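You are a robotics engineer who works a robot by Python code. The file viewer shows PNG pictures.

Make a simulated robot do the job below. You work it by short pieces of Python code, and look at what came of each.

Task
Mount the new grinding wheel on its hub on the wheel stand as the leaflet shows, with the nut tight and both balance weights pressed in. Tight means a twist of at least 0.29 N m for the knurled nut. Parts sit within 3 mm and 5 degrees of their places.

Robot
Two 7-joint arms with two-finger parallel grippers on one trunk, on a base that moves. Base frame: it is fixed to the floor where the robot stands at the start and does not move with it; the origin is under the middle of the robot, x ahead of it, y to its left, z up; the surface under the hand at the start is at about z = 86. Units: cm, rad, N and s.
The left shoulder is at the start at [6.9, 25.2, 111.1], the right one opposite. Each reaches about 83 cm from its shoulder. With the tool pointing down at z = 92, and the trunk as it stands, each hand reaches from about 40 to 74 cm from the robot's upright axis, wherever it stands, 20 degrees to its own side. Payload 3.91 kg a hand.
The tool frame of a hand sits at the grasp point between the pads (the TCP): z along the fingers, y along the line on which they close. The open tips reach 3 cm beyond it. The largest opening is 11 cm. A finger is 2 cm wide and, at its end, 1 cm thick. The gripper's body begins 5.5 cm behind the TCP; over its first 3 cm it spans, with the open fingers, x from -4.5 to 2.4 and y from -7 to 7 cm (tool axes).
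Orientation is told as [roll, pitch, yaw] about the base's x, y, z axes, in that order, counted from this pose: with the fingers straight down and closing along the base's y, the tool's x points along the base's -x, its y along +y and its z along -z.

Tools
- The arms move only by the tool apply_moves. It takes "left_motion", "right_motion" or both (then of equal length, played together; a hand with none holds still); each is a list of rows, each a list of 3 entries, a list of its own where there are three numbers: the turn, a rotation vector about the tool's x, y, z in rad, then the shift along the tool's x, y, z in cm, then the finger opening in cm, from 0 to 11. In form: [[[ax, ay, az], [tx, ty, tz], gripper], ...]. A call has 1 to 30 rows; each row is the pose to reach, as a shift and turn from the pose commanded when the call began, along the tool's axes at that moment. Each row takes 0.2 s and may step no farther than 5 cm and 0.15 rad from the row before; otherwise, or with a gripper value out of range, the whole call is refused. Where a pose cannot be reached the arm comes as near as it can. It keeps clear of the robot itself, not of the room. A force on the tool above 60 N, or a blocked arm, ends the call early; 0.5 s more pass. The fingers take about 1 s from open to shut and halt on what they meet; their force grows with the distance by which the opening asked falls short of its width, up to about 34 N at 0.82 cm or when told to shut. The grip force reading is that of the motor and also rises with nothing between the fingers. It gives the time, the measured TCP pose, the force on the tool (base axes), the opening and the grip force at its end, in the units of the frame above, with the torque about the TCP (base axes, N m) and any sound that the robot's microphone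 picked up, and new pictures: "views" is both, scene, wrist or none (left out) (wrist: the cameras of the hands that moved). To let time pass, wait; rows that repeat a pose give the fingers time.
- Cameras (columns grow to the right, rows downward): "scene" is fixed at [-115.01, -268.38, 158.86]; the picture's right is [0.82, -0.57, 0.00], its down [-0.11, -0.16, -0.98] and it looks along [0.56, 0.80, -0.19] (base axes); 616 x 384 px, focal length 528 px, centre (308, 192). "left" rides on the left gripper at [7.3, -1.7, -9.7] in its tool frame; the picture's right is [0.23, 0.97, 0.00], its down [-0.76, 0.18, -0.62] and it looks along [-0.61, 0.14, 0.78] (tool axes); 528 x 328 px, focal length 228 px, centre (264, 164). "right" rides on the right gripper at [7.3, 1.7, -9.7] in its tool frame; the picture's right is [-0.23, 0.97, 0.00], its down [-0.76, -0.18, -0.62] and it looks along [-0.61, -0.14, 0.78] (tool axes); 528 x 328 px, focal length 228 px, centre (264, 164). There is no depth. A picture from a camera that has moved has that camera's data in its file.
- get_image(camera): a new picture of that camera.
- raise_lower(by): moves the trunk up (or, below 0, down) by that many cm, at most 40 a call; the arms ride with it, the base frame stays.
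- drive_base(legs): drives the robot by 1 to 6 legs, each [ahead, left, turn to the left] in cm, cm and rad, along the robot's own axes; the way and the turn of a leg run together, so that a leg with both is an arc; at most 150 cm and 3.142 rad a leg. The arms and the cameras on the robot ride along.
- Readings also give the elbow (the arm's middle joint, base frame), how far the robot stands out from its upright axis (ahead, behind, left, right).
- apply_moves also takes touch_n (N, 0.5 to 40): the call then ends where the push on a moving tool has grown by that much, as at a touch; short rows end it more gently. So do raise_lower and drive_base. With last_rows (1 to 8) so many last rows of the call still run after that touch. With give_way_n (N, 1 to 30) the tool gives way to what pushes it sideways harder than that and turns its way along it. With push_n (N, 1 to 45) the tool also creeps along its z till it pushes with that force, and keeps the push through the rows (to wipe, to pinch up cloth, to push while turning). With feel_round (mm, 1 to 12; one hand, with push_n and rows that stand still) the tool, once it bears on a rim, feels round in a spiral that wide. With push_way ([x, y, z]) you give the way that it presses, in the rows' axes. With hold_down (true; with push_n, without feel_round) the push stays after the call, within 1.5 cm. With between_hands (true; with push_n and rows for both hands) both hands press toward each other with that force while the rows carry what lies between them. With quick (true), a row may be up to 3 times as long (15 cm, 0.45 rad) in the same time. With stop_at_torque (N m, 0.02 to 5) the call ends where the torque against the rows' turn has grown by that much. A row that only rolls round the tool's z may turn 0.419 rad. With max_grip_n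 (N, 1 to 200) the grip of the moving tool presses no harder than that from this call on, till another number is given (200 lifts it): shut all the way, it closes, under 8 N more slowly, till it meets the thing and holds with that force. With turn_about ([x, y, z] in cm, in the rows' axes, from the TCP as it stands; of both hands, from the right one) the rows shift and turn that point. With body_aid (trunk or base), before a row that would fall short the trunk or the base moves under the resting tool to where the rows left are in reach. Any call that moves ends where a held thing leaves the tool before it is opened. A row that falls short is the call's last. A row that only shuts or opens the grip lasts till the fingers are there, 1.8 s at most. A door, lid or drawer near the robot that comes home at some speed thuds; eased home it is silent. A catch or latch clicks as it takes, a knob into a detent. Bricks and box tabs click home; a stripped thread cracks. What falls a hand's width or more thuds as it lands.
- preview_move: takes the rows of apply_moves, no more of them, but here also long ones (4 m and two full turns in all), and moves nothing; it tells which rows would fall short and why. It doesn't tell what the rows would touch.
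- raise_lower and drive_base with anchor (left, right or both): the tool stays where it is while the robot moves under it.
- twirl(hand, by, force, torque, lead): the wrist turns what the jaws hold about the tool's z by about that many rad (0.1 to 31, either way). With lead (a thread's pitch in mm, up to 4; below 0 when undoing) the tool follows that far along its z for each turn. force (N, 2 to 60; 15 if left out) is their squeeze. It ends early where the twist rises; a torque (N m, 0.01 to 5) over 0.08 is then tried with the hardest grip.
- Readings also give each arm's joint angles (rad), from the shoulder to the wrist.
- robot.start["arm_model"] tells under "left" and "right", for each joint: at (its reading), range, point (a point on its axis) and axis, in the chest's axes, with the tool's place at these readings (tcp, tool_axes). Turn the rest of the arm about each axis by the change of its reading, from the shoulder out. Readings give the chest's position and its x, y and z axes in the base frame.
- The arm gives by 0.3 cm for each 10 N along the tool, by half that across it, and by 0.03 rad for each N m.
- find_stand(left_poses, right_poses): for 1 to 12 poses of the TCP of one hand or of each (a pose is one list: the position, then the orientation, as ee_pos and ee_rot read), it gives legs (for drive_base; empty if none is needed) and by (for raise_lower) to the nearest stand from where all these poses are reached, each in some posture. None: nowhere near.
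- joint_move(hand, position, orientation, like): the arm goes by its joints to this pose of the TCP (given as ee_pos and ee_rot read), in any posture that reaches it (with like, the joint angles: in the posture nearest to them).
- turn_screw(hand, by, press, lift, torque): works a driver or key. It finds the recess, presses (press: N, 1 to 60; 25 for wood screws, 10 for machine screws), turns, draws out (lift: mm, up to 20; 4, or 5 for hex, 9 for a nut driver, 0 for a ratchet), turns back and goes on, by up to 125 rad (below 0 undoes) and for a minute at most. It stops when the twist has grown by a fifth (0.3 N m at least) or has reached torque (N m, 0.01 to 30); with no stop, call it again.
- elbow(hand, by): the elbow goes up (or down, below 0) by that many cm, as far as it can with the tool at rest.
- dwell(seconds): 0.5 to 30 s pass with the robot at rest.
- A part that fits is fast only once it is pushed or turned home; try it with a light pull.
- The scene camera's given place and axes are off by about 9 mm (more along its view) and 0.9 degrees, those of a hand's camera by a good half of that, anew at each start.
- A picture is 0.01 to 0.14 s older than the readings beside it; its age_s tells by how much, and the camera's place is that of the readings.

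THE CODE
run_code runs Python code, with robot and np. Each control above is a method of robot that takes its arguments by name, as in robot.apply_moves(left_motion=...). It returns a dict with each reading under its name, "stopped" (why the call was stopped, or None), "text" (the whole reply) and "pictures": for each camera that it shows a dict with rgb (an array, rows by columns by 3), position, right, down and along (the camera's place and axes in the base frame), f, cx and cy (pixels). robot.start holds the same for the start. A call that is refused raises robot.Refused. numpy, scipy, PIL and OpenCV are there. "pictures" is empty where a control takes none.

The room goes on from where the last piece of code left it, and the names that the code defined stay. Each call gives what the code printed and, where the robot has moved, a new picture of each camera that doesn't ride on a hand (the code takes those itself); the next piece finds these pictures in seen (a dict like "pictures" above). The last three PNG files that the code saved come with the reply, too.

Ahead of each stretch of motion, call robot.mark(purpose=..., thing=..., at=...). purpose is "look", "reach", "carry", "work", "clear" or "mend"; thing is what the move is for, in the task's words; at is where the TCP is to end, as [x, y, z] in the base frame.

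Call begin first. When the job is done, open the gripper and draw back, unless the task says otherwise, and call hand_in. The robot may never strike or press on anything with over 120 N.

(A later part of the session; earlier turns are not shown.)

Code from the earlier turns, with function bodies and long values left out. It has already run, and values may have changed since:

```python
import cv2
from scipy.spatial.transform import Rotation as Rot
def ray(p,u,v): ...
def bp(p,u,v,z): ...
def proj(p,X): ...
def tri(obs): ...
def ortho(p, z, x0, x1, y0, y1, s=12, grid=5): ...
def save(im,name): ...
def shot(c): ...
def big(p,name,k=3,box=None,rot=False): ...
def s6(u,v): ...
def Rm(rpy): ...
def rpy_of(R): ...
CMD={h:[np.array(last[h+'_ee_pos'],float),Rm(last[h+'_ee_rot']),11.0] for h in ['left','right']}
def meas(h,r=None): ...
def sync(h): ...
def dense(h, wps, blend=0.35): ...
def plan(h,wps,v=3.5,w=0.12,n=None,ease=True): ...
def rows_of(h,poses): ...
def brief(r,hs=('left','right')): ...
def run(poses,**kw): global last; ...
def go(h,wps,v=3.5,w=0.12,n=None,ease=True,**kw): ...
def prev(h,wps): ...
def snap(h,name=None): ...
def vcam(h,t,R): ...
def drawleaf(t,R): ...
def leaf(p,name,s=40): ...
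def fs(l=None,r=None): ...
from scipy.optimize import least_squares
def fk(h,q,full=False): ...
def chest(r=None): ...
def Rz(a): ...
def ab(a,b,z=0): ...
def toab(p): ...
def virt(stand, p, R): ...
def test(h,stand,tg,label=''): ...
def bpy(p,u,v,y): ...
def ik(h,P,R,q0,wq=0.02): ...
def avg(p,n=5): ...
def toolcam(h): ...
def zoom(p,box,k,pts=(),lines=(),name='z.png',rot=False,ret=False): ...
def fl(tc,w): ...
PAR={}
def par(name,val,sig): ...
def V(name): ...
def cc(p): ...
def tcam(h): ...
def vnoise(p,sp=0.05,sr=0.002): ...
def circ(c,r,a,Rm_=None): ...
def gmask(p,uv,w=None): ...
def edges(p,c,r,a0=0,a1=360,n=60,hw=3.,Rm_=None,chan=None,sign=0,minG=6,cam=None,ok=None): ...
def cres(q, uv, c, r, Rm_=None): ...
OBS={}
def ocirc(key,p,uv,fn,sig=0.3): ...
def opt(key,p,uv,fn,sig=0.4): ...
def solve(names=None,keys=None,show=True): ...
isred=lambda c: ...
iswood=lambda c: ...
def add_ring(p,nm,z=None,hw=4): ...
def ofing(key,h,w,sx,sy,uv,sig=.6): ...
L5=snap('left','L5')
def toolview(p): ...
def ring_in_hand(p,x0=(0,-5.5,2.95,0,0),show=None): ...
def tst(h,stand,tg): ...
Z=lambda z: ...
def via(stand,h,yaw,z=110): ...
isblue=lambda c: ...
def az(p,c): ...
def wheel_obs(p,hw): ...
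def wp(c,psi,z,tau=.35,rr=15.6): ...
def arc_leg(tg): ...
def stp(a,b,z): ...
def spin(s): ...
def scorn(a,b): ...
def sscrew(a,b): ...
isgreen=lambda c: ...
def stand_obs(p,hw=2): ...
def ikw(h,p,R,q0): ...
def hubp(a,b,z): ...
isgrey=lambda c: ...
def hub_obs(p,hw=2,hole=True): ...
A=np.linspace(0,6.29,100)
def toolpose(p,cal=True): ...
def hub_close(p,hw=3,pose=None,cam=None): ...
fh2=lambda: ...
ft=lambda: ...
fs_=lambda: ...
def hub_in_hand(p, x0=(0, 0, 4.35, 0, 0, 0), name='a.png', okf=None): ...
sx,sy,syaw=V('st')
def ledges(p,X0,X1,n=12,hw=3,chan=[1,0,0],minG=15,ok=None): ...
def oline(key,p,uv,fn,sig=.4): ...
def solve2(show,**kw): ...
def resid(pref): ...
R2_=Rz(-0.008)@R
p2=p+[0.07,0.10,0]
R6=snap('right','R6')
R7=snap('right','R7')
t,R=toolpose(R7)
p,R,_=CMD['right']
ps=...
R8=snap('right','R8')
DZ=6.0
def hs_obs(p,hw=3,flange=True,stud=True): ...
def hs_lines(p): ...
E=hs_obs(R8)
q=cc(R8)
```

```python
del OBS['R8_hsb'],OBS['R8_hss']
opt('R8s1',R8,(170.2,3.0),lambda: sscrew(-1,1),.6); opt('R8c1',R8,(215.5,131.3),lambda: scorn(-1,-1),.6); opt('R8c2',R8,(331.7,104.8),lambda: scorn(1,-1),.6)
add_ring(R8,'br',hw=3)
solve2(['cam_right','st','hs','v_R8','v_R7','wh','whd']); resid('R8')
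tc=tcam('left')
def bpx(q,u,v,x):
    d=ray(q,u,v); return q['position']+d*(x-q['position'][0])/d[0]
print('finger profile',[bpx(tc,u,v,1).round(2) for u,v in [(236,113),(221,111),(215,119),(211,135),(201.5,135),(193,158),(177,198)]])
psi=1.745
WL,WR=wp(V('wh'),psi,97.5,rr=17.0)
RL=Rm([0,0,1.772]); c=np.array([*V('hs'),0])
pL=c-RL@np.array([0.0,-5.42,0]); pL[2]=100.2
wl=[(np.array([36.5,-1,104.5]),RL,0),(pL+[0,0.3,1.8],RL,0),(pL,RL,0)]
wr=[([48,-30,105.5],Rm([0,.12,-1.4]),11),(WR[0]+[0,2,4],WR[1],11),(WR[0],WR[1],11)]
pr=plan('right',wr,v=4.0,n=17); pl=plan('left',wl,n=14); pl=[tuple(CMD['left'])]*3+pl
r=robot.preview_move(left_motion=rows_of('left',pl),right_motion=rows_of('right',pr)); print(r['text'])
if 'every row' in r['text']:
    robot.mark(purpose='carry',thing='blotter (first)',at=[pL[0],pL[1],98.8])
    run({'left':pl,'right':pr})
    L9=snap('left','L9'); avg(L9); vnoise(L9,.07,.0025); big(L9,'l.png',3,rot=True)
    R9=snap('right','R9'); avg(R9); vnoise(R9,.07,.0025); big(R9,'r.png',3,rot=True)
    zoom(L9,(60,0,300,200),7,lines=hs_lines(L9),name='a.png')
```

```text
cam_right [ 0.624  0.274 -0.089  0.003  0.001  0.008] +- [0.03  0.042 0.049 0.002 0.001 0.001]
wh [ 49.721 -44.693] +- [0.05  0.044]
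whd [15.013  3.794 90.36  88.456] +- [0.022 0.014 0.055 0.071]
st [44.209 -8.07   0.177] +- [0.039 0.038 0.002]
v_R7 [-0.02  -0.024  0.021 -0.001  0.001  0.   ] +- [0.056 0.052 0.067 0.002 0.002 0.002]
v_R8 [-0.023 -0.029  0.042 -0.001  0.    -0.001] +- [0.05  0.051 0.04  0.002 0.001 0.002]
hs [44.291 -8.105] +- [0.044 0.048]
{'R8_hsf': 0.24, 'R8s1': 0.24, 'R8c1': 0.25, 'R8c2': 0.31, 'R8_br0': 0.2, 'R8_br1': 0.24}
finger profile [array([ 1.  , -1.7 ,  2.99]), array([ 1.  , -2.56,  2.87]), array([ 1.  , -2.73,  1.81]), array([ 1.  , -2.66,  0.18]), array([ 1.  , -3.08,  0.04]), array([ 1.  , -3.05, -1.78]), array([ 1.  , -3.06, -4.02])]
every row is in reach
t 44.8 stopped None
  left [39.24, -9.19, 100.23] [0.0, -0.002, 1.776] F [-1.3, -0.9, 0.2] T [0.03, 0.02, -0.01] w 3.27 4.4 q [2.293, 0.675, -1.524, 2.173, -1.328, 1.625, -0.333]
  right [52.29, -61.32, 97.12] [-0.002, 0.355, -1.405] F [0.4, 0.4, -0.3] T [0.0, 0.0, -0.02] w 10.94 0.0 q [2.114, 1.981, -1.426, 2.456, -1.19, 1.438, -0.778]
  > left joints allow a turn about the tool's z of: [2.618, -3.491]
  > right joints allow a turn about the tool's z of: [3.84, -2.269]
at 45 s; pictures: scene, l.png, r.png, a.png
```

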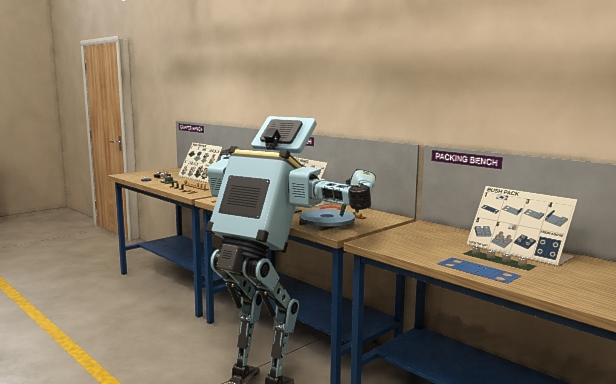

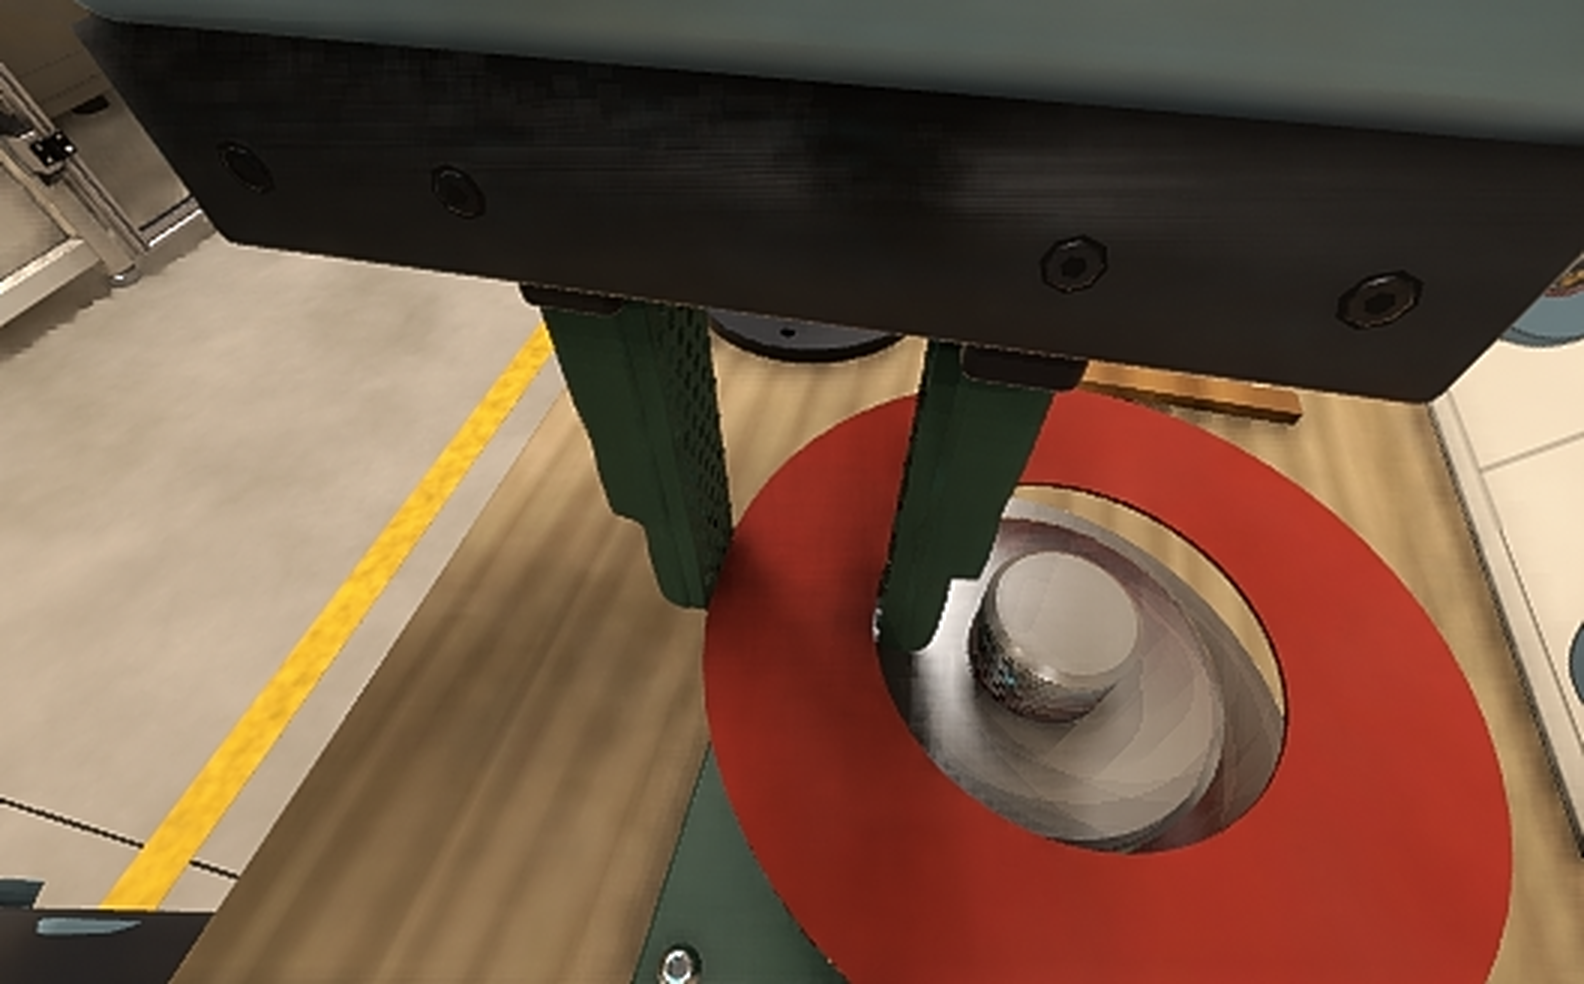

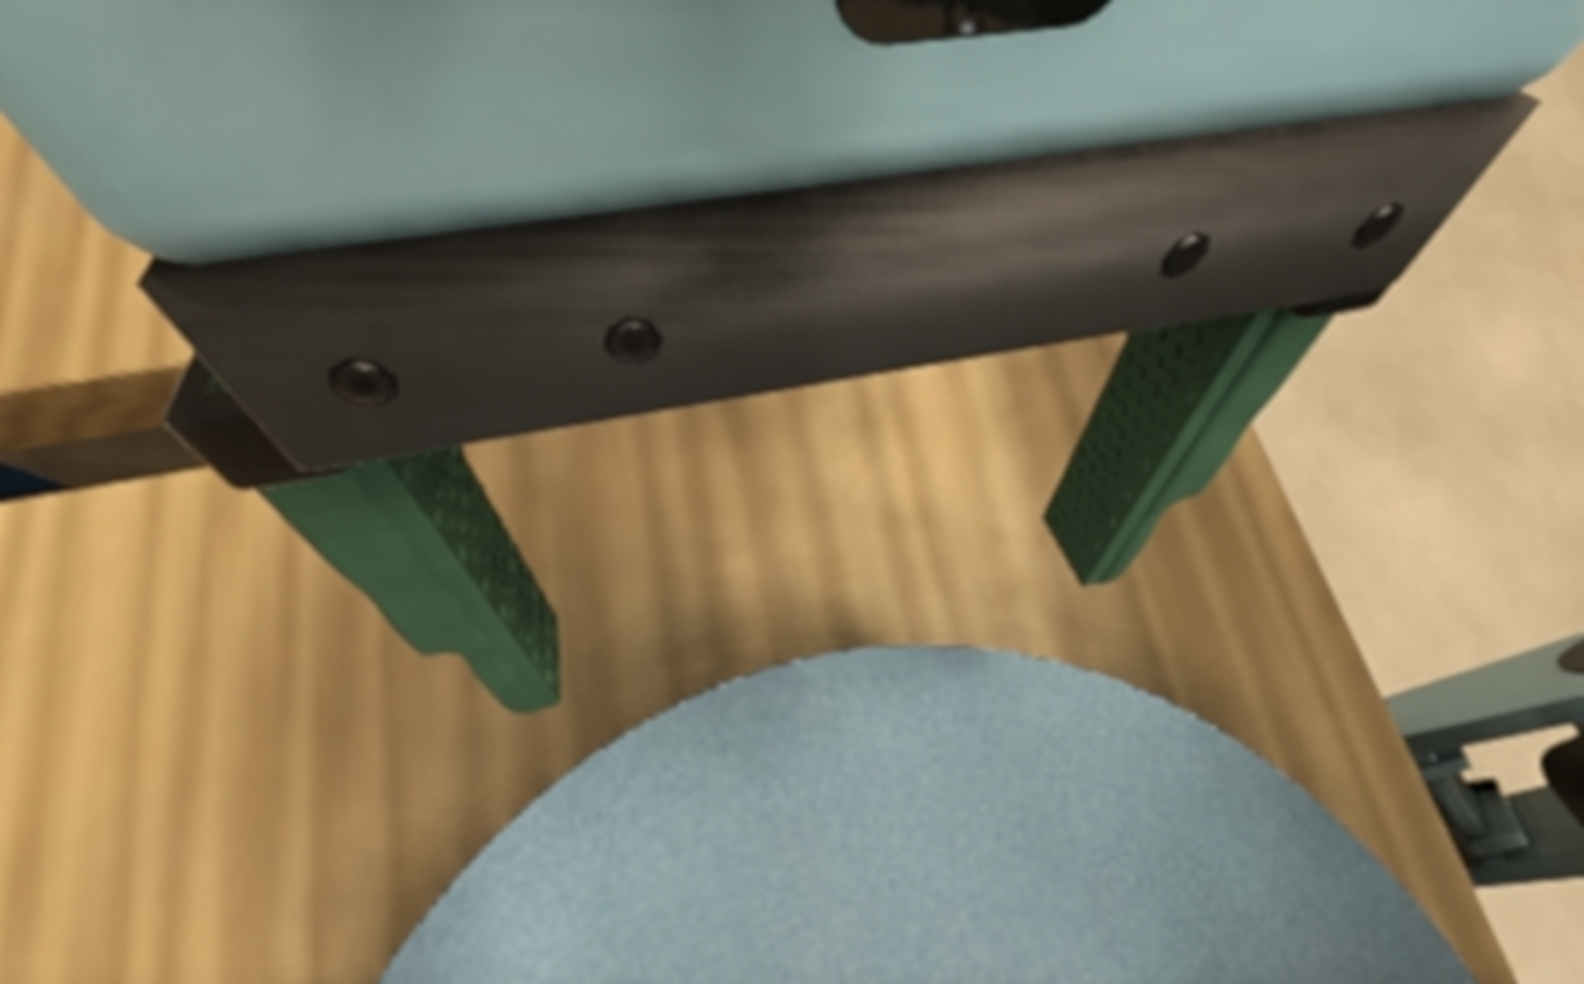

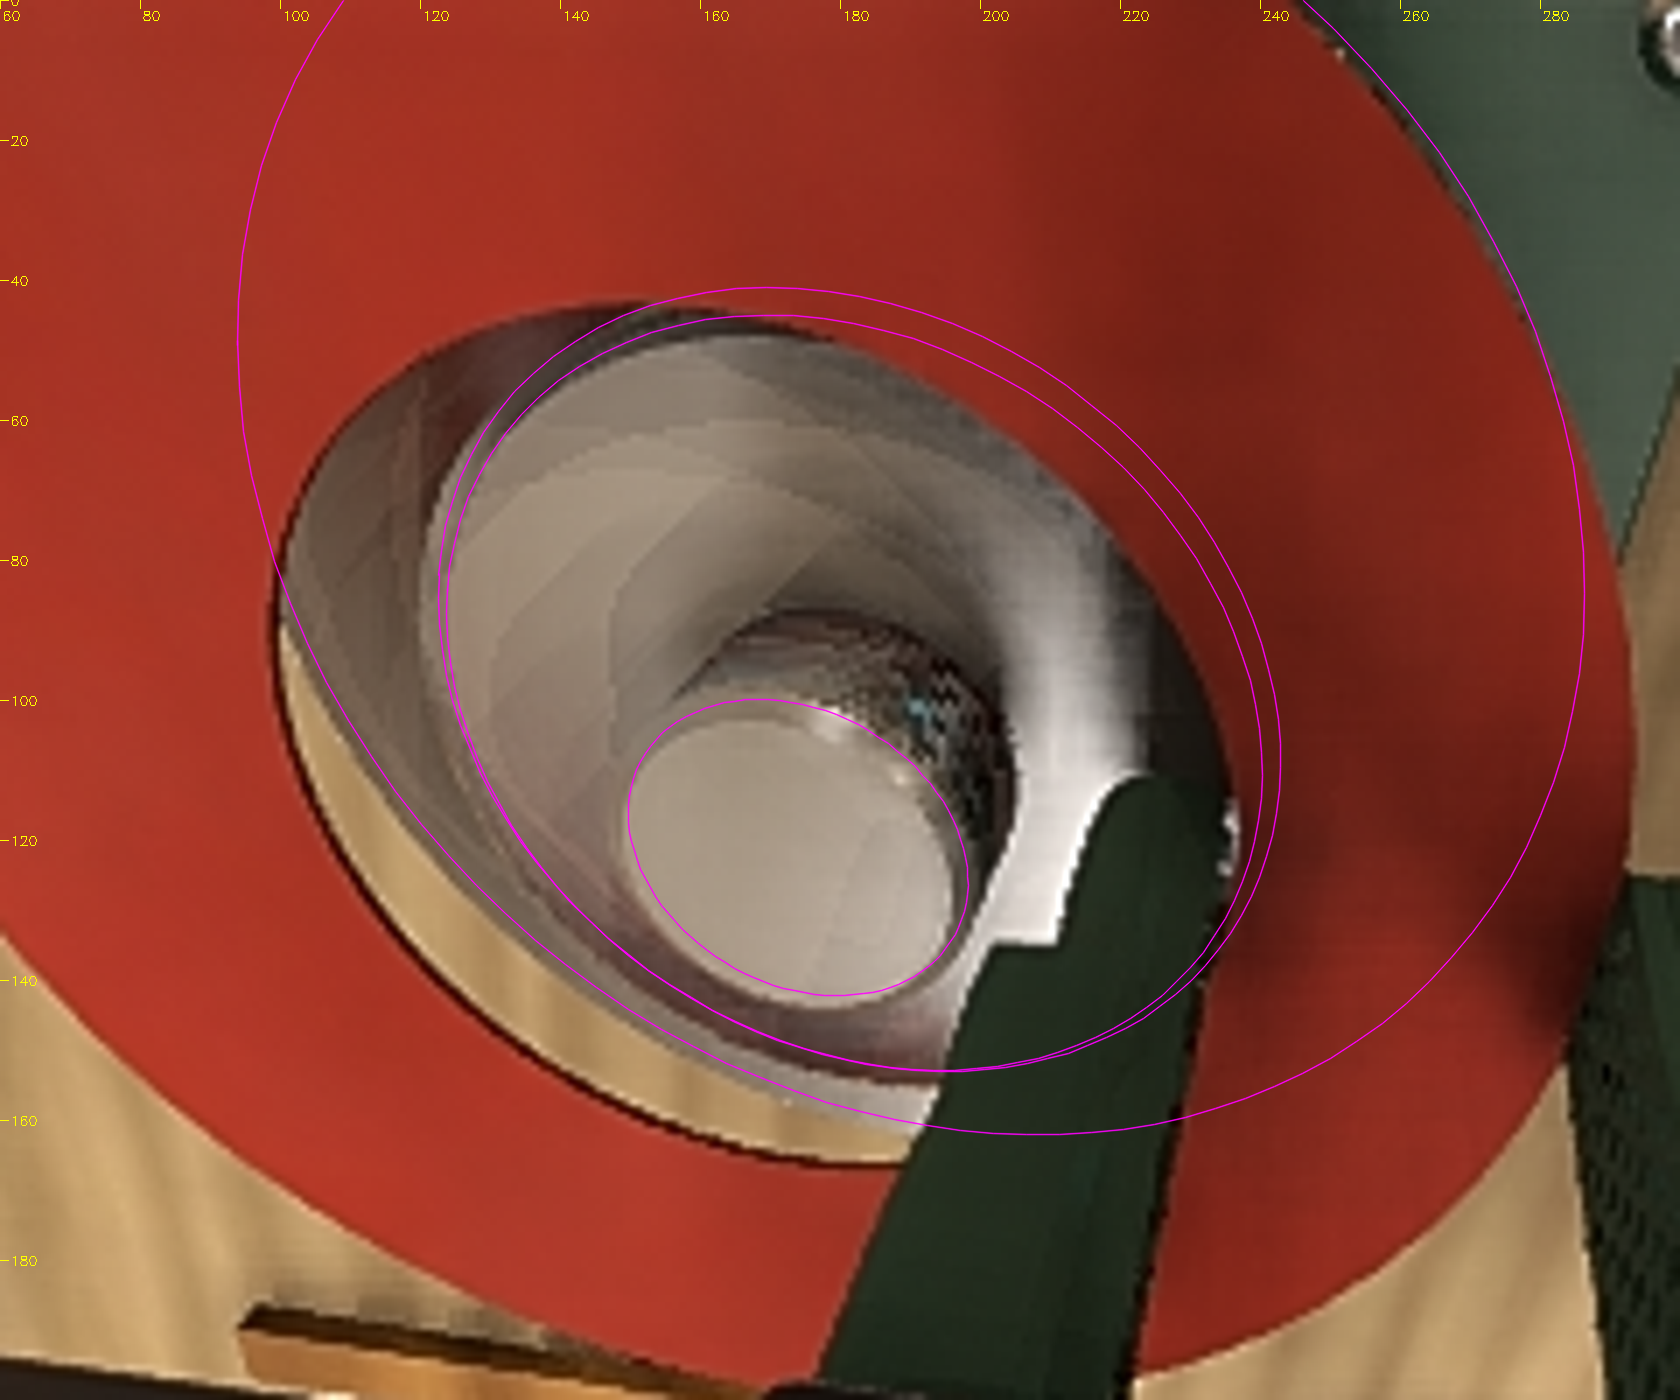

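```python
def pick_edges(p,c,r,uvtest,hw=4,n=120,**kw):
    uv=edges(p,c,r,n=n,hw=hw,**kw); return uv[[uvtest(u,v) for u,v in uv]] if len(uv) else uv
ft=lambda: ([*V('hs'),V('boss')[1]+DZ],V('boss')[0]); fs_=lambda: ([*V('hs'),V('boss')[4]+DZ],V('boss')[3]); ff=lambda: ([*V('hs'),V('hubd')[1]+DZ],V('hubd')[0])
PAR['boss'][2][3]=.3
opt('L9s',L9,(528-677/3,328-965/3),lambda: sscrew(-1,-1),.6)
uv=ledges(L9,scorn(-1,-.1),scorn(-1,-.8),ok=lambda a,b: isgreen(a) and b[0]>90); oline('L9_e',L9,uv,lambda:(scorn(-1,-1),scorn(-1,1)))
for k in ('R2_stud','R3_stud'): OBS[k]=(OBS[k][0],3.0)
for hw in (4,2):
    e1=pick_edges(L9,*ft(),lambda u,v: u<170 and v<72,hw,chan=[1,1,1],sign=-1,minG=20)
    e2=pick_edges(L9,*ft(),lambda u,v: 165<u<192 and v>140,hw,chan=[1,1,1],sign=1,minG=20)
    e3=pick_edges(L9,*fs_(),lambda u,v: v>128 or u>190,hw,n=40,chan=[1,1,1],sign=-1,minG=20)
    e4=pick_edges(L9,*ff(),lambda u,v: 103<u<180 and v>95,hw,chan=[1,0,-1],sign=1,minG=15)
    ocirc('L9_b1',L9,e1,ft); ocirc('L9_b2',L9,e2,ft); ocirc('L9_st',L9,e3,fs_); ocirc('L9_f',L9,e4,ff)
    solve2(['cam_left','hs','v_L9','boss','hubd'] if hw==2 else [])
resid('L9')
def ring_in_hand(p,x0=(0,-5.43,2.95,0,0),show=None,th=.1):
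    # top-face centre of the ring in the tool frame; far inner edge seen at the underside
    q=toolview(p); x=np.array(x0,float)
    M=lambda x: Rot.from_rotvec([x[3],x[4],0]).as_matrix()
    red=lambda c: c[0]>2.0*c[1] and c[0]>70
    notfinger=lambda c: c[0]>c[1]*1.02 and not red(c)
    for hw in (6,3,2):
        E=[edges(p,x[:3],V('blr')[j],n=120,hw=hw,Rm_=M(x),chan=[1,-1.2,0],sign=-1 if j==0 else 1,minG=15,cam=q,ok=(lambda a,b: red(a) and notfinger(b)) if j==0 else (lambda a,b: red(b) and notfinger(a))) for j in (0,1)]
        f=lambda x: np.concatenate([cres(q,E[j],x[:3],V('blr')[j],M(x)) for j in (0,1)]+[[(x[2]+x[3]*(-x[1])-2.92)/0.04]])
        s=least_squares(f,x,loss='soft_l1',f_scale=.3); x=s.x
    print('ring in tool frame',x,'n',[len(e_) for e_ in E],'rms',np.sqrt(np.mean(s.fun**2)))
    if show: zoom(p,show,6,pts=np.vstack(E),lines=[proj(q,circ(x[:3],V('blr')[j],A,M(x))) for j in (0,1)],name='z.png')
    return x
xr=ring_in_hand(L9,show=(10,0,300,205)); ring_in_hand(L5)
t,R=toolpose(L9); print(t,rpy_of(R),'ring centre',t+R@xr[:3],'boss',V('hs'))
zoom(L9,(60,0,300,200),7,pts=np.vstack([e1,e2,e3,e4]),lines=hs_lines(L9),name='a.png')
```

```text
cam_left [ 0.226 -0.137  0.379  0.004 -0.002  0.01 ] +- [0.03  0.039 0.045 0.002 0.002 0.002]
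hubd [ 6.832 86.714  0.603] +- [0.016 0.051 0.006]
boss [ 3.616 89.783  3.78   1.316 91.775] +- [0.011 0.048 0.02  0.011 0.05 ]
hs [44.303 -8.04 ] +- [0.037 0.038]
v_L9 [-0.036 -0.067 -0.046 -0.     0.    -0.   ] +- [0.045 0.049 0.048 0.002 0.002 0.002]
{'L9s': 0.29, 'L9_e': 0.06, 'L9_b1': 0.08, 'L9_b2': 0.11, 'L9_st': 0.11, 'L9_f': 0.1}
ring in tool frame [ 0.037 -5.397  2.97   0.001 -0.002] n [69, 94] rms 0.33384802084456555
ring in tool frame [ 0.042 -5.404  2.975  0.001 -0.004] n [79, 90] rms 0.33079954644963916
[ 39.32   -9.279 100.183] [0.001 0.002 1.777] ring centre [44.608 -8.217 97.207] boss [44.303 -8.04 ]
at 45 s; pictures: z.png, a.png
```

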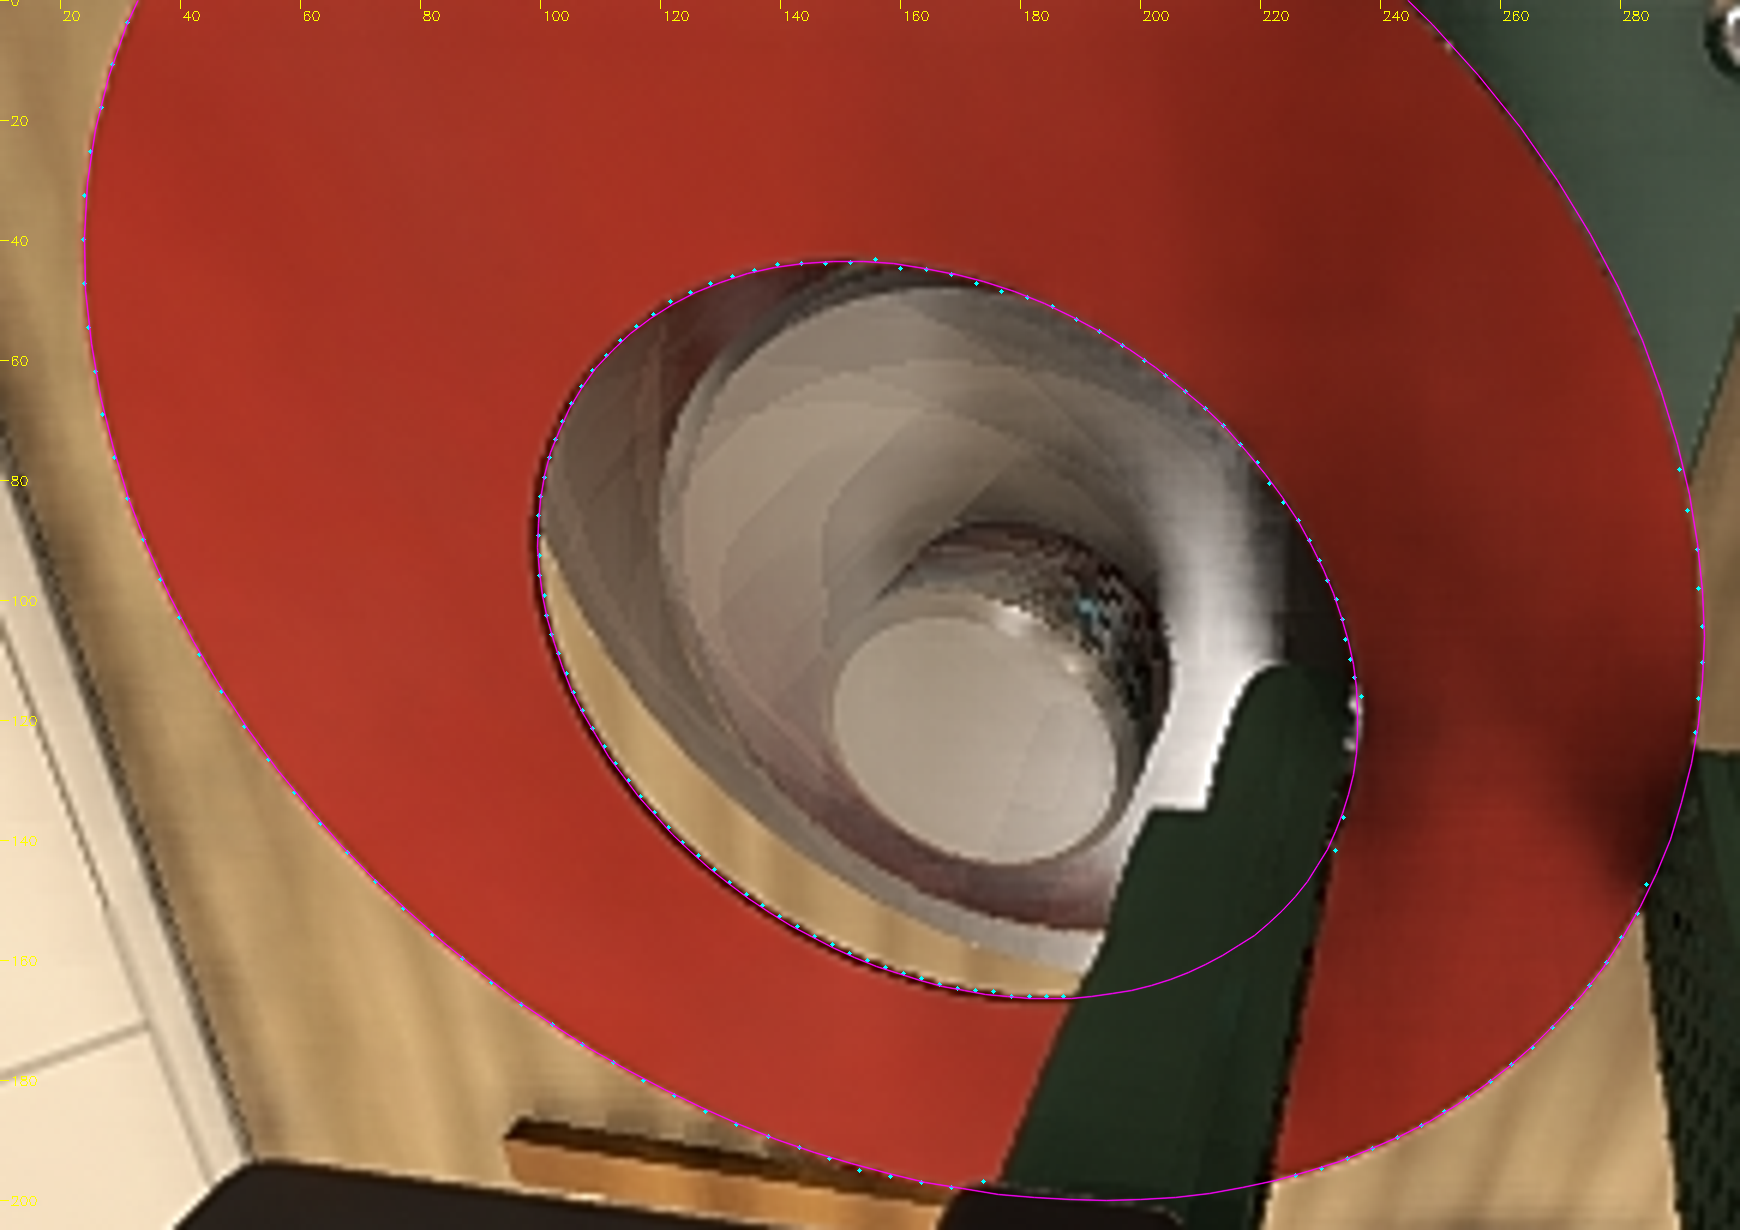

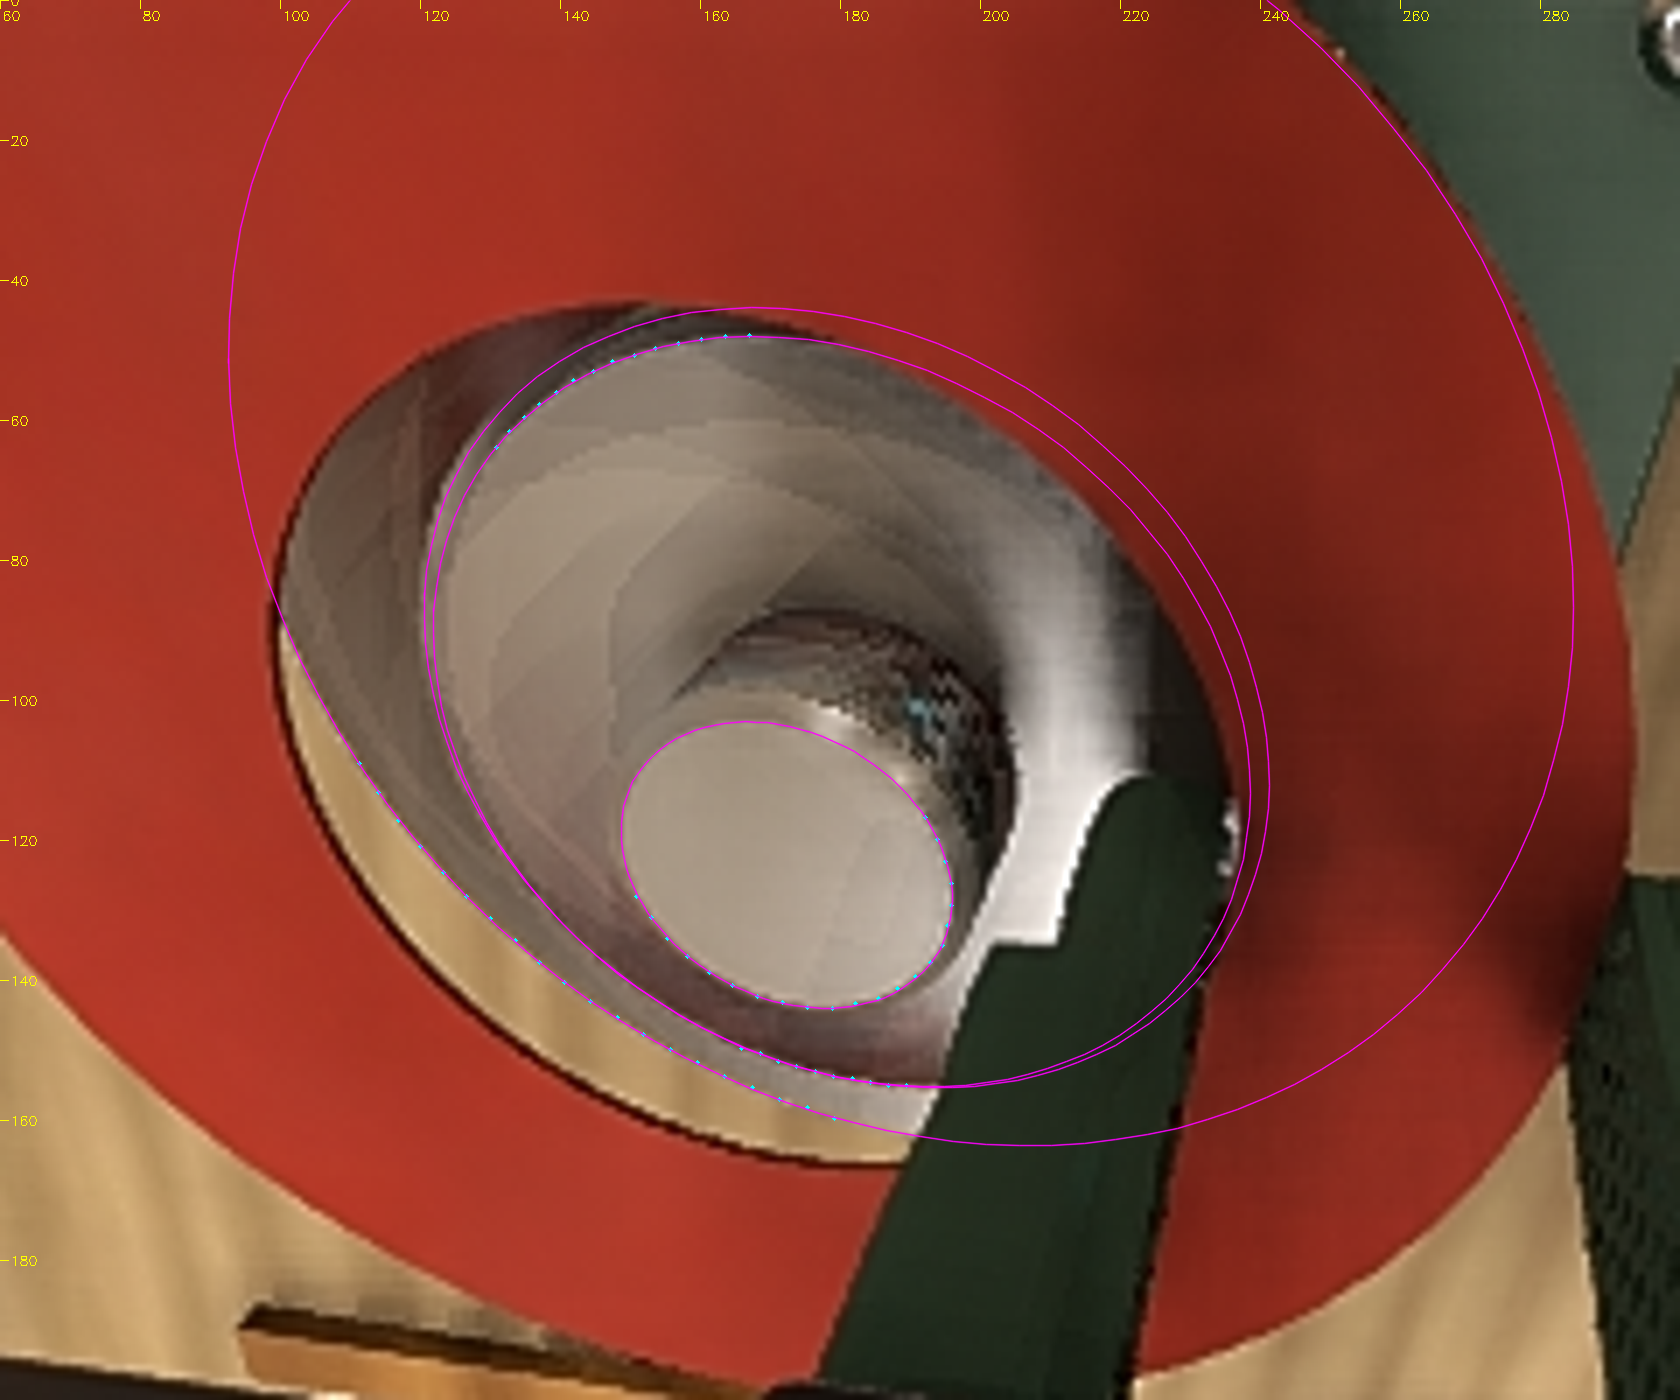

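```python
d=np.array([*V('hs'),0])-(t+R@xr[:3]); d[2]=98.98-t[2]
p,Rc,_=CMD['left']
run({'left':[(p+[d[0]*.8,d[1]*.8,d[2]*.35],Rc,0),(p+[d[0],d[1],d[2]*.75],Rc,0),(p+d,Rc,0)]})
L10=snap('left','L10'); avg(L10); vnoise(L10,.07,.0025)
def boss_rel(p,xr=None,name='a.png',box=(60,0,300,200),k=7,hws=(3,2),excl=None):
    # fits only this view's pose to the stud top and boss edge
    a0=az(p,V('hs')); q0=toolview(p)
    def inside(uv,m=2.0):
        if xr is None: return uv
        M=Rot.from_rotvec([xr[3],xr[4],0]).as_matrix()
        poly=proj(q0,circ(xr[:3],V('blr')[1],A,M)).astype(np.float32)
        return uv[[cv2.pointPolygonTest(poly,(float(u),float(v)),True)>m for u,v in uv]] if len(uv) else uv
    nf=lambda a,b: a[0]>a[1]*.98 and b[0]>b[1]*.98
    for hw in hws:
        e1=inside(edges(p,*ft(),a0-75,a0+75,n=50,hw=hw,chan=[1,1,1],sign=-1,minG=25,ok=nf))
        e3=edges(p,*fs_(),n=48,hw=hw,chan=[1,1,1],sign=-1,minG=25,ok=nf)
        ocirc(p['name']+'_b1',p,e1,ft); ocirc(p['name']+'_st',p,e3,fs_)
        keys=[k_ for k_ in OBS if k_.startswith(p['name']+'_')]
        solve(names=['v_'+p['name']],keys=keys,show=False)
    resid(p['name']+'_'); print('view shift',V('v_'+p['name']))
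    if name: zoom(p,box,k,pts=np.vstack([e1,e3]),lines=hs_lines(p),name=name)
    return toolpose(p)
xr=ring_in_hand(L10)
t,R=boss_rel(L10,xr); print(t,rpy_of(R),'ring centre',t+R@xr[:3],'boss',V('hs'))
```

```text
t 45.7 stopped None
  left [38.84, -9.04, 99.03] [-0.001, 0.001, 1.773] F [0.8, 0.8, 1.8] T [0.02, -0.09, -0.05] w 3.27 4.6 q [2.272, 0.688, -1.536, 2.197, -1.36, 1.609, -0.326]
  > left joints allow a turn about the tool's z of: [2.618, -3.316]
ring in tool frame [ 0.017 -5.406  2.968 -0.     0.001] n [69, 75] rms 0.3934234602319421
{'L10_b1': 0.13, 'L10_st': 0.65}
view shift [-0.001  0.015  0.066  0.     0.001  0.   ]
[38.946 -9.112 99.05 ] [0.    0.002 1.775] ring centre [44.244 -8.037 96.083] boss [44.303 -8.04 ]
at 46 s; pictures: scene, a.png
```

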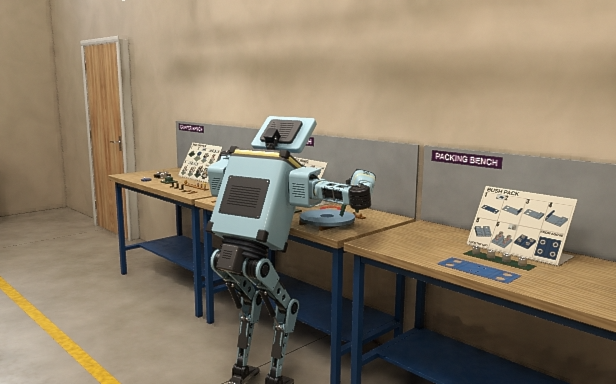

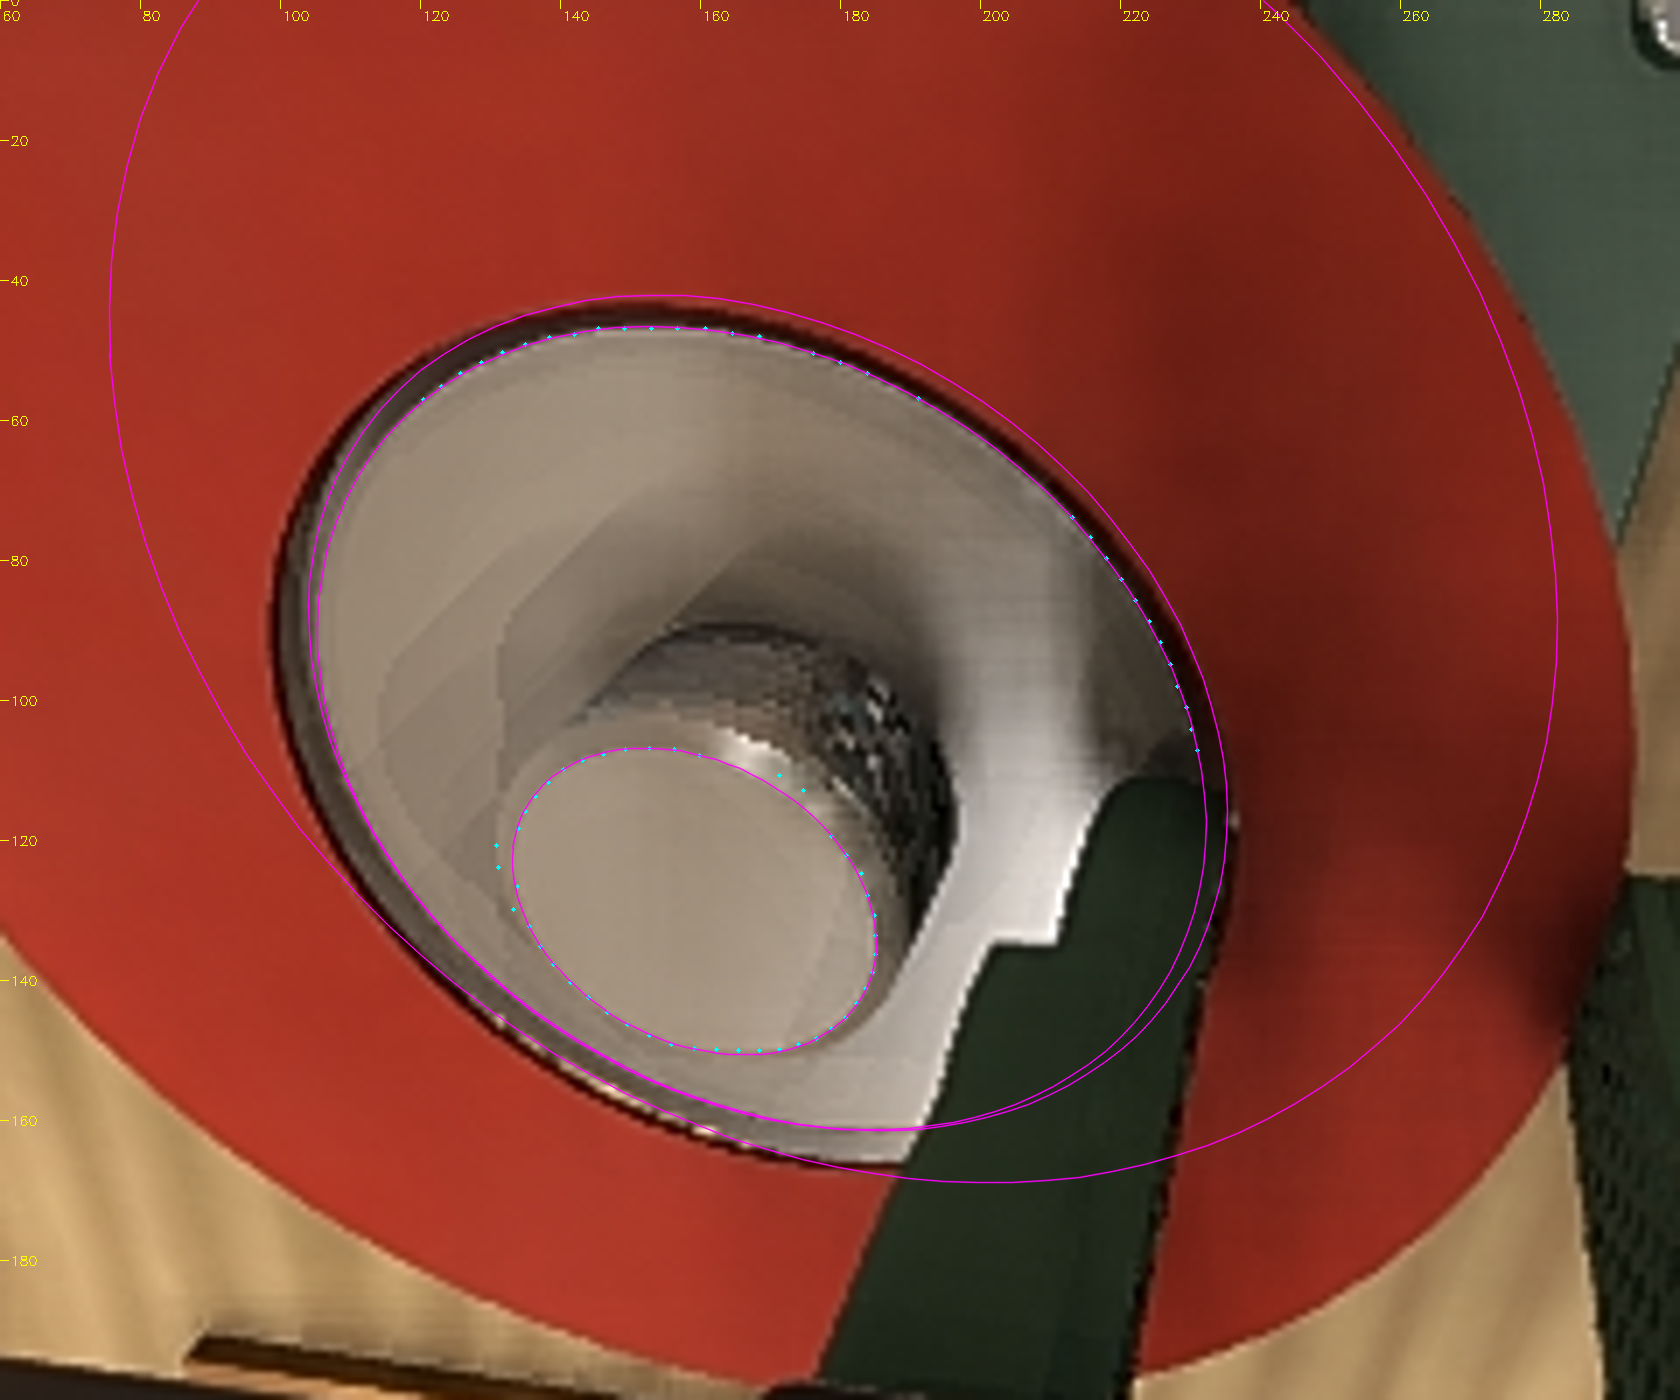

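```python
p,Rc,_=CMD['left']; p2=p+[0.035,0.005,-0.22]
run({'left':[(p2,Rc,0),(p2,Rc,0),(p2,Rc,4.1),(p2,Rc,4.1),(p2,Rc,4.1)]})
L11=snap('left','L11'); avg(L11); vnoise(L11,.07,.0025)
q=cc(L11)
zoom(L11,(0,0,330,215),5,lines=[proj(q,circ([*V('hs'),92.9],7.24,A))],name='a.png')
```

```text
t 46.9 stopped None
  left [38.84, -9.06, 99.01] [-0.008, 0.0, 1.773] F [-1.7, 0.4, 8.0] T [0.07, -0.13, 0.02] w 4.05 0.0 q [2.272, 0.688, -1.536, 2.201, -1.367, 1.609, -0.323]
  > left joints allow a turn about the tool's z of: [2.618, -3.316]
at 47 s; pictures: scene, a.png
```

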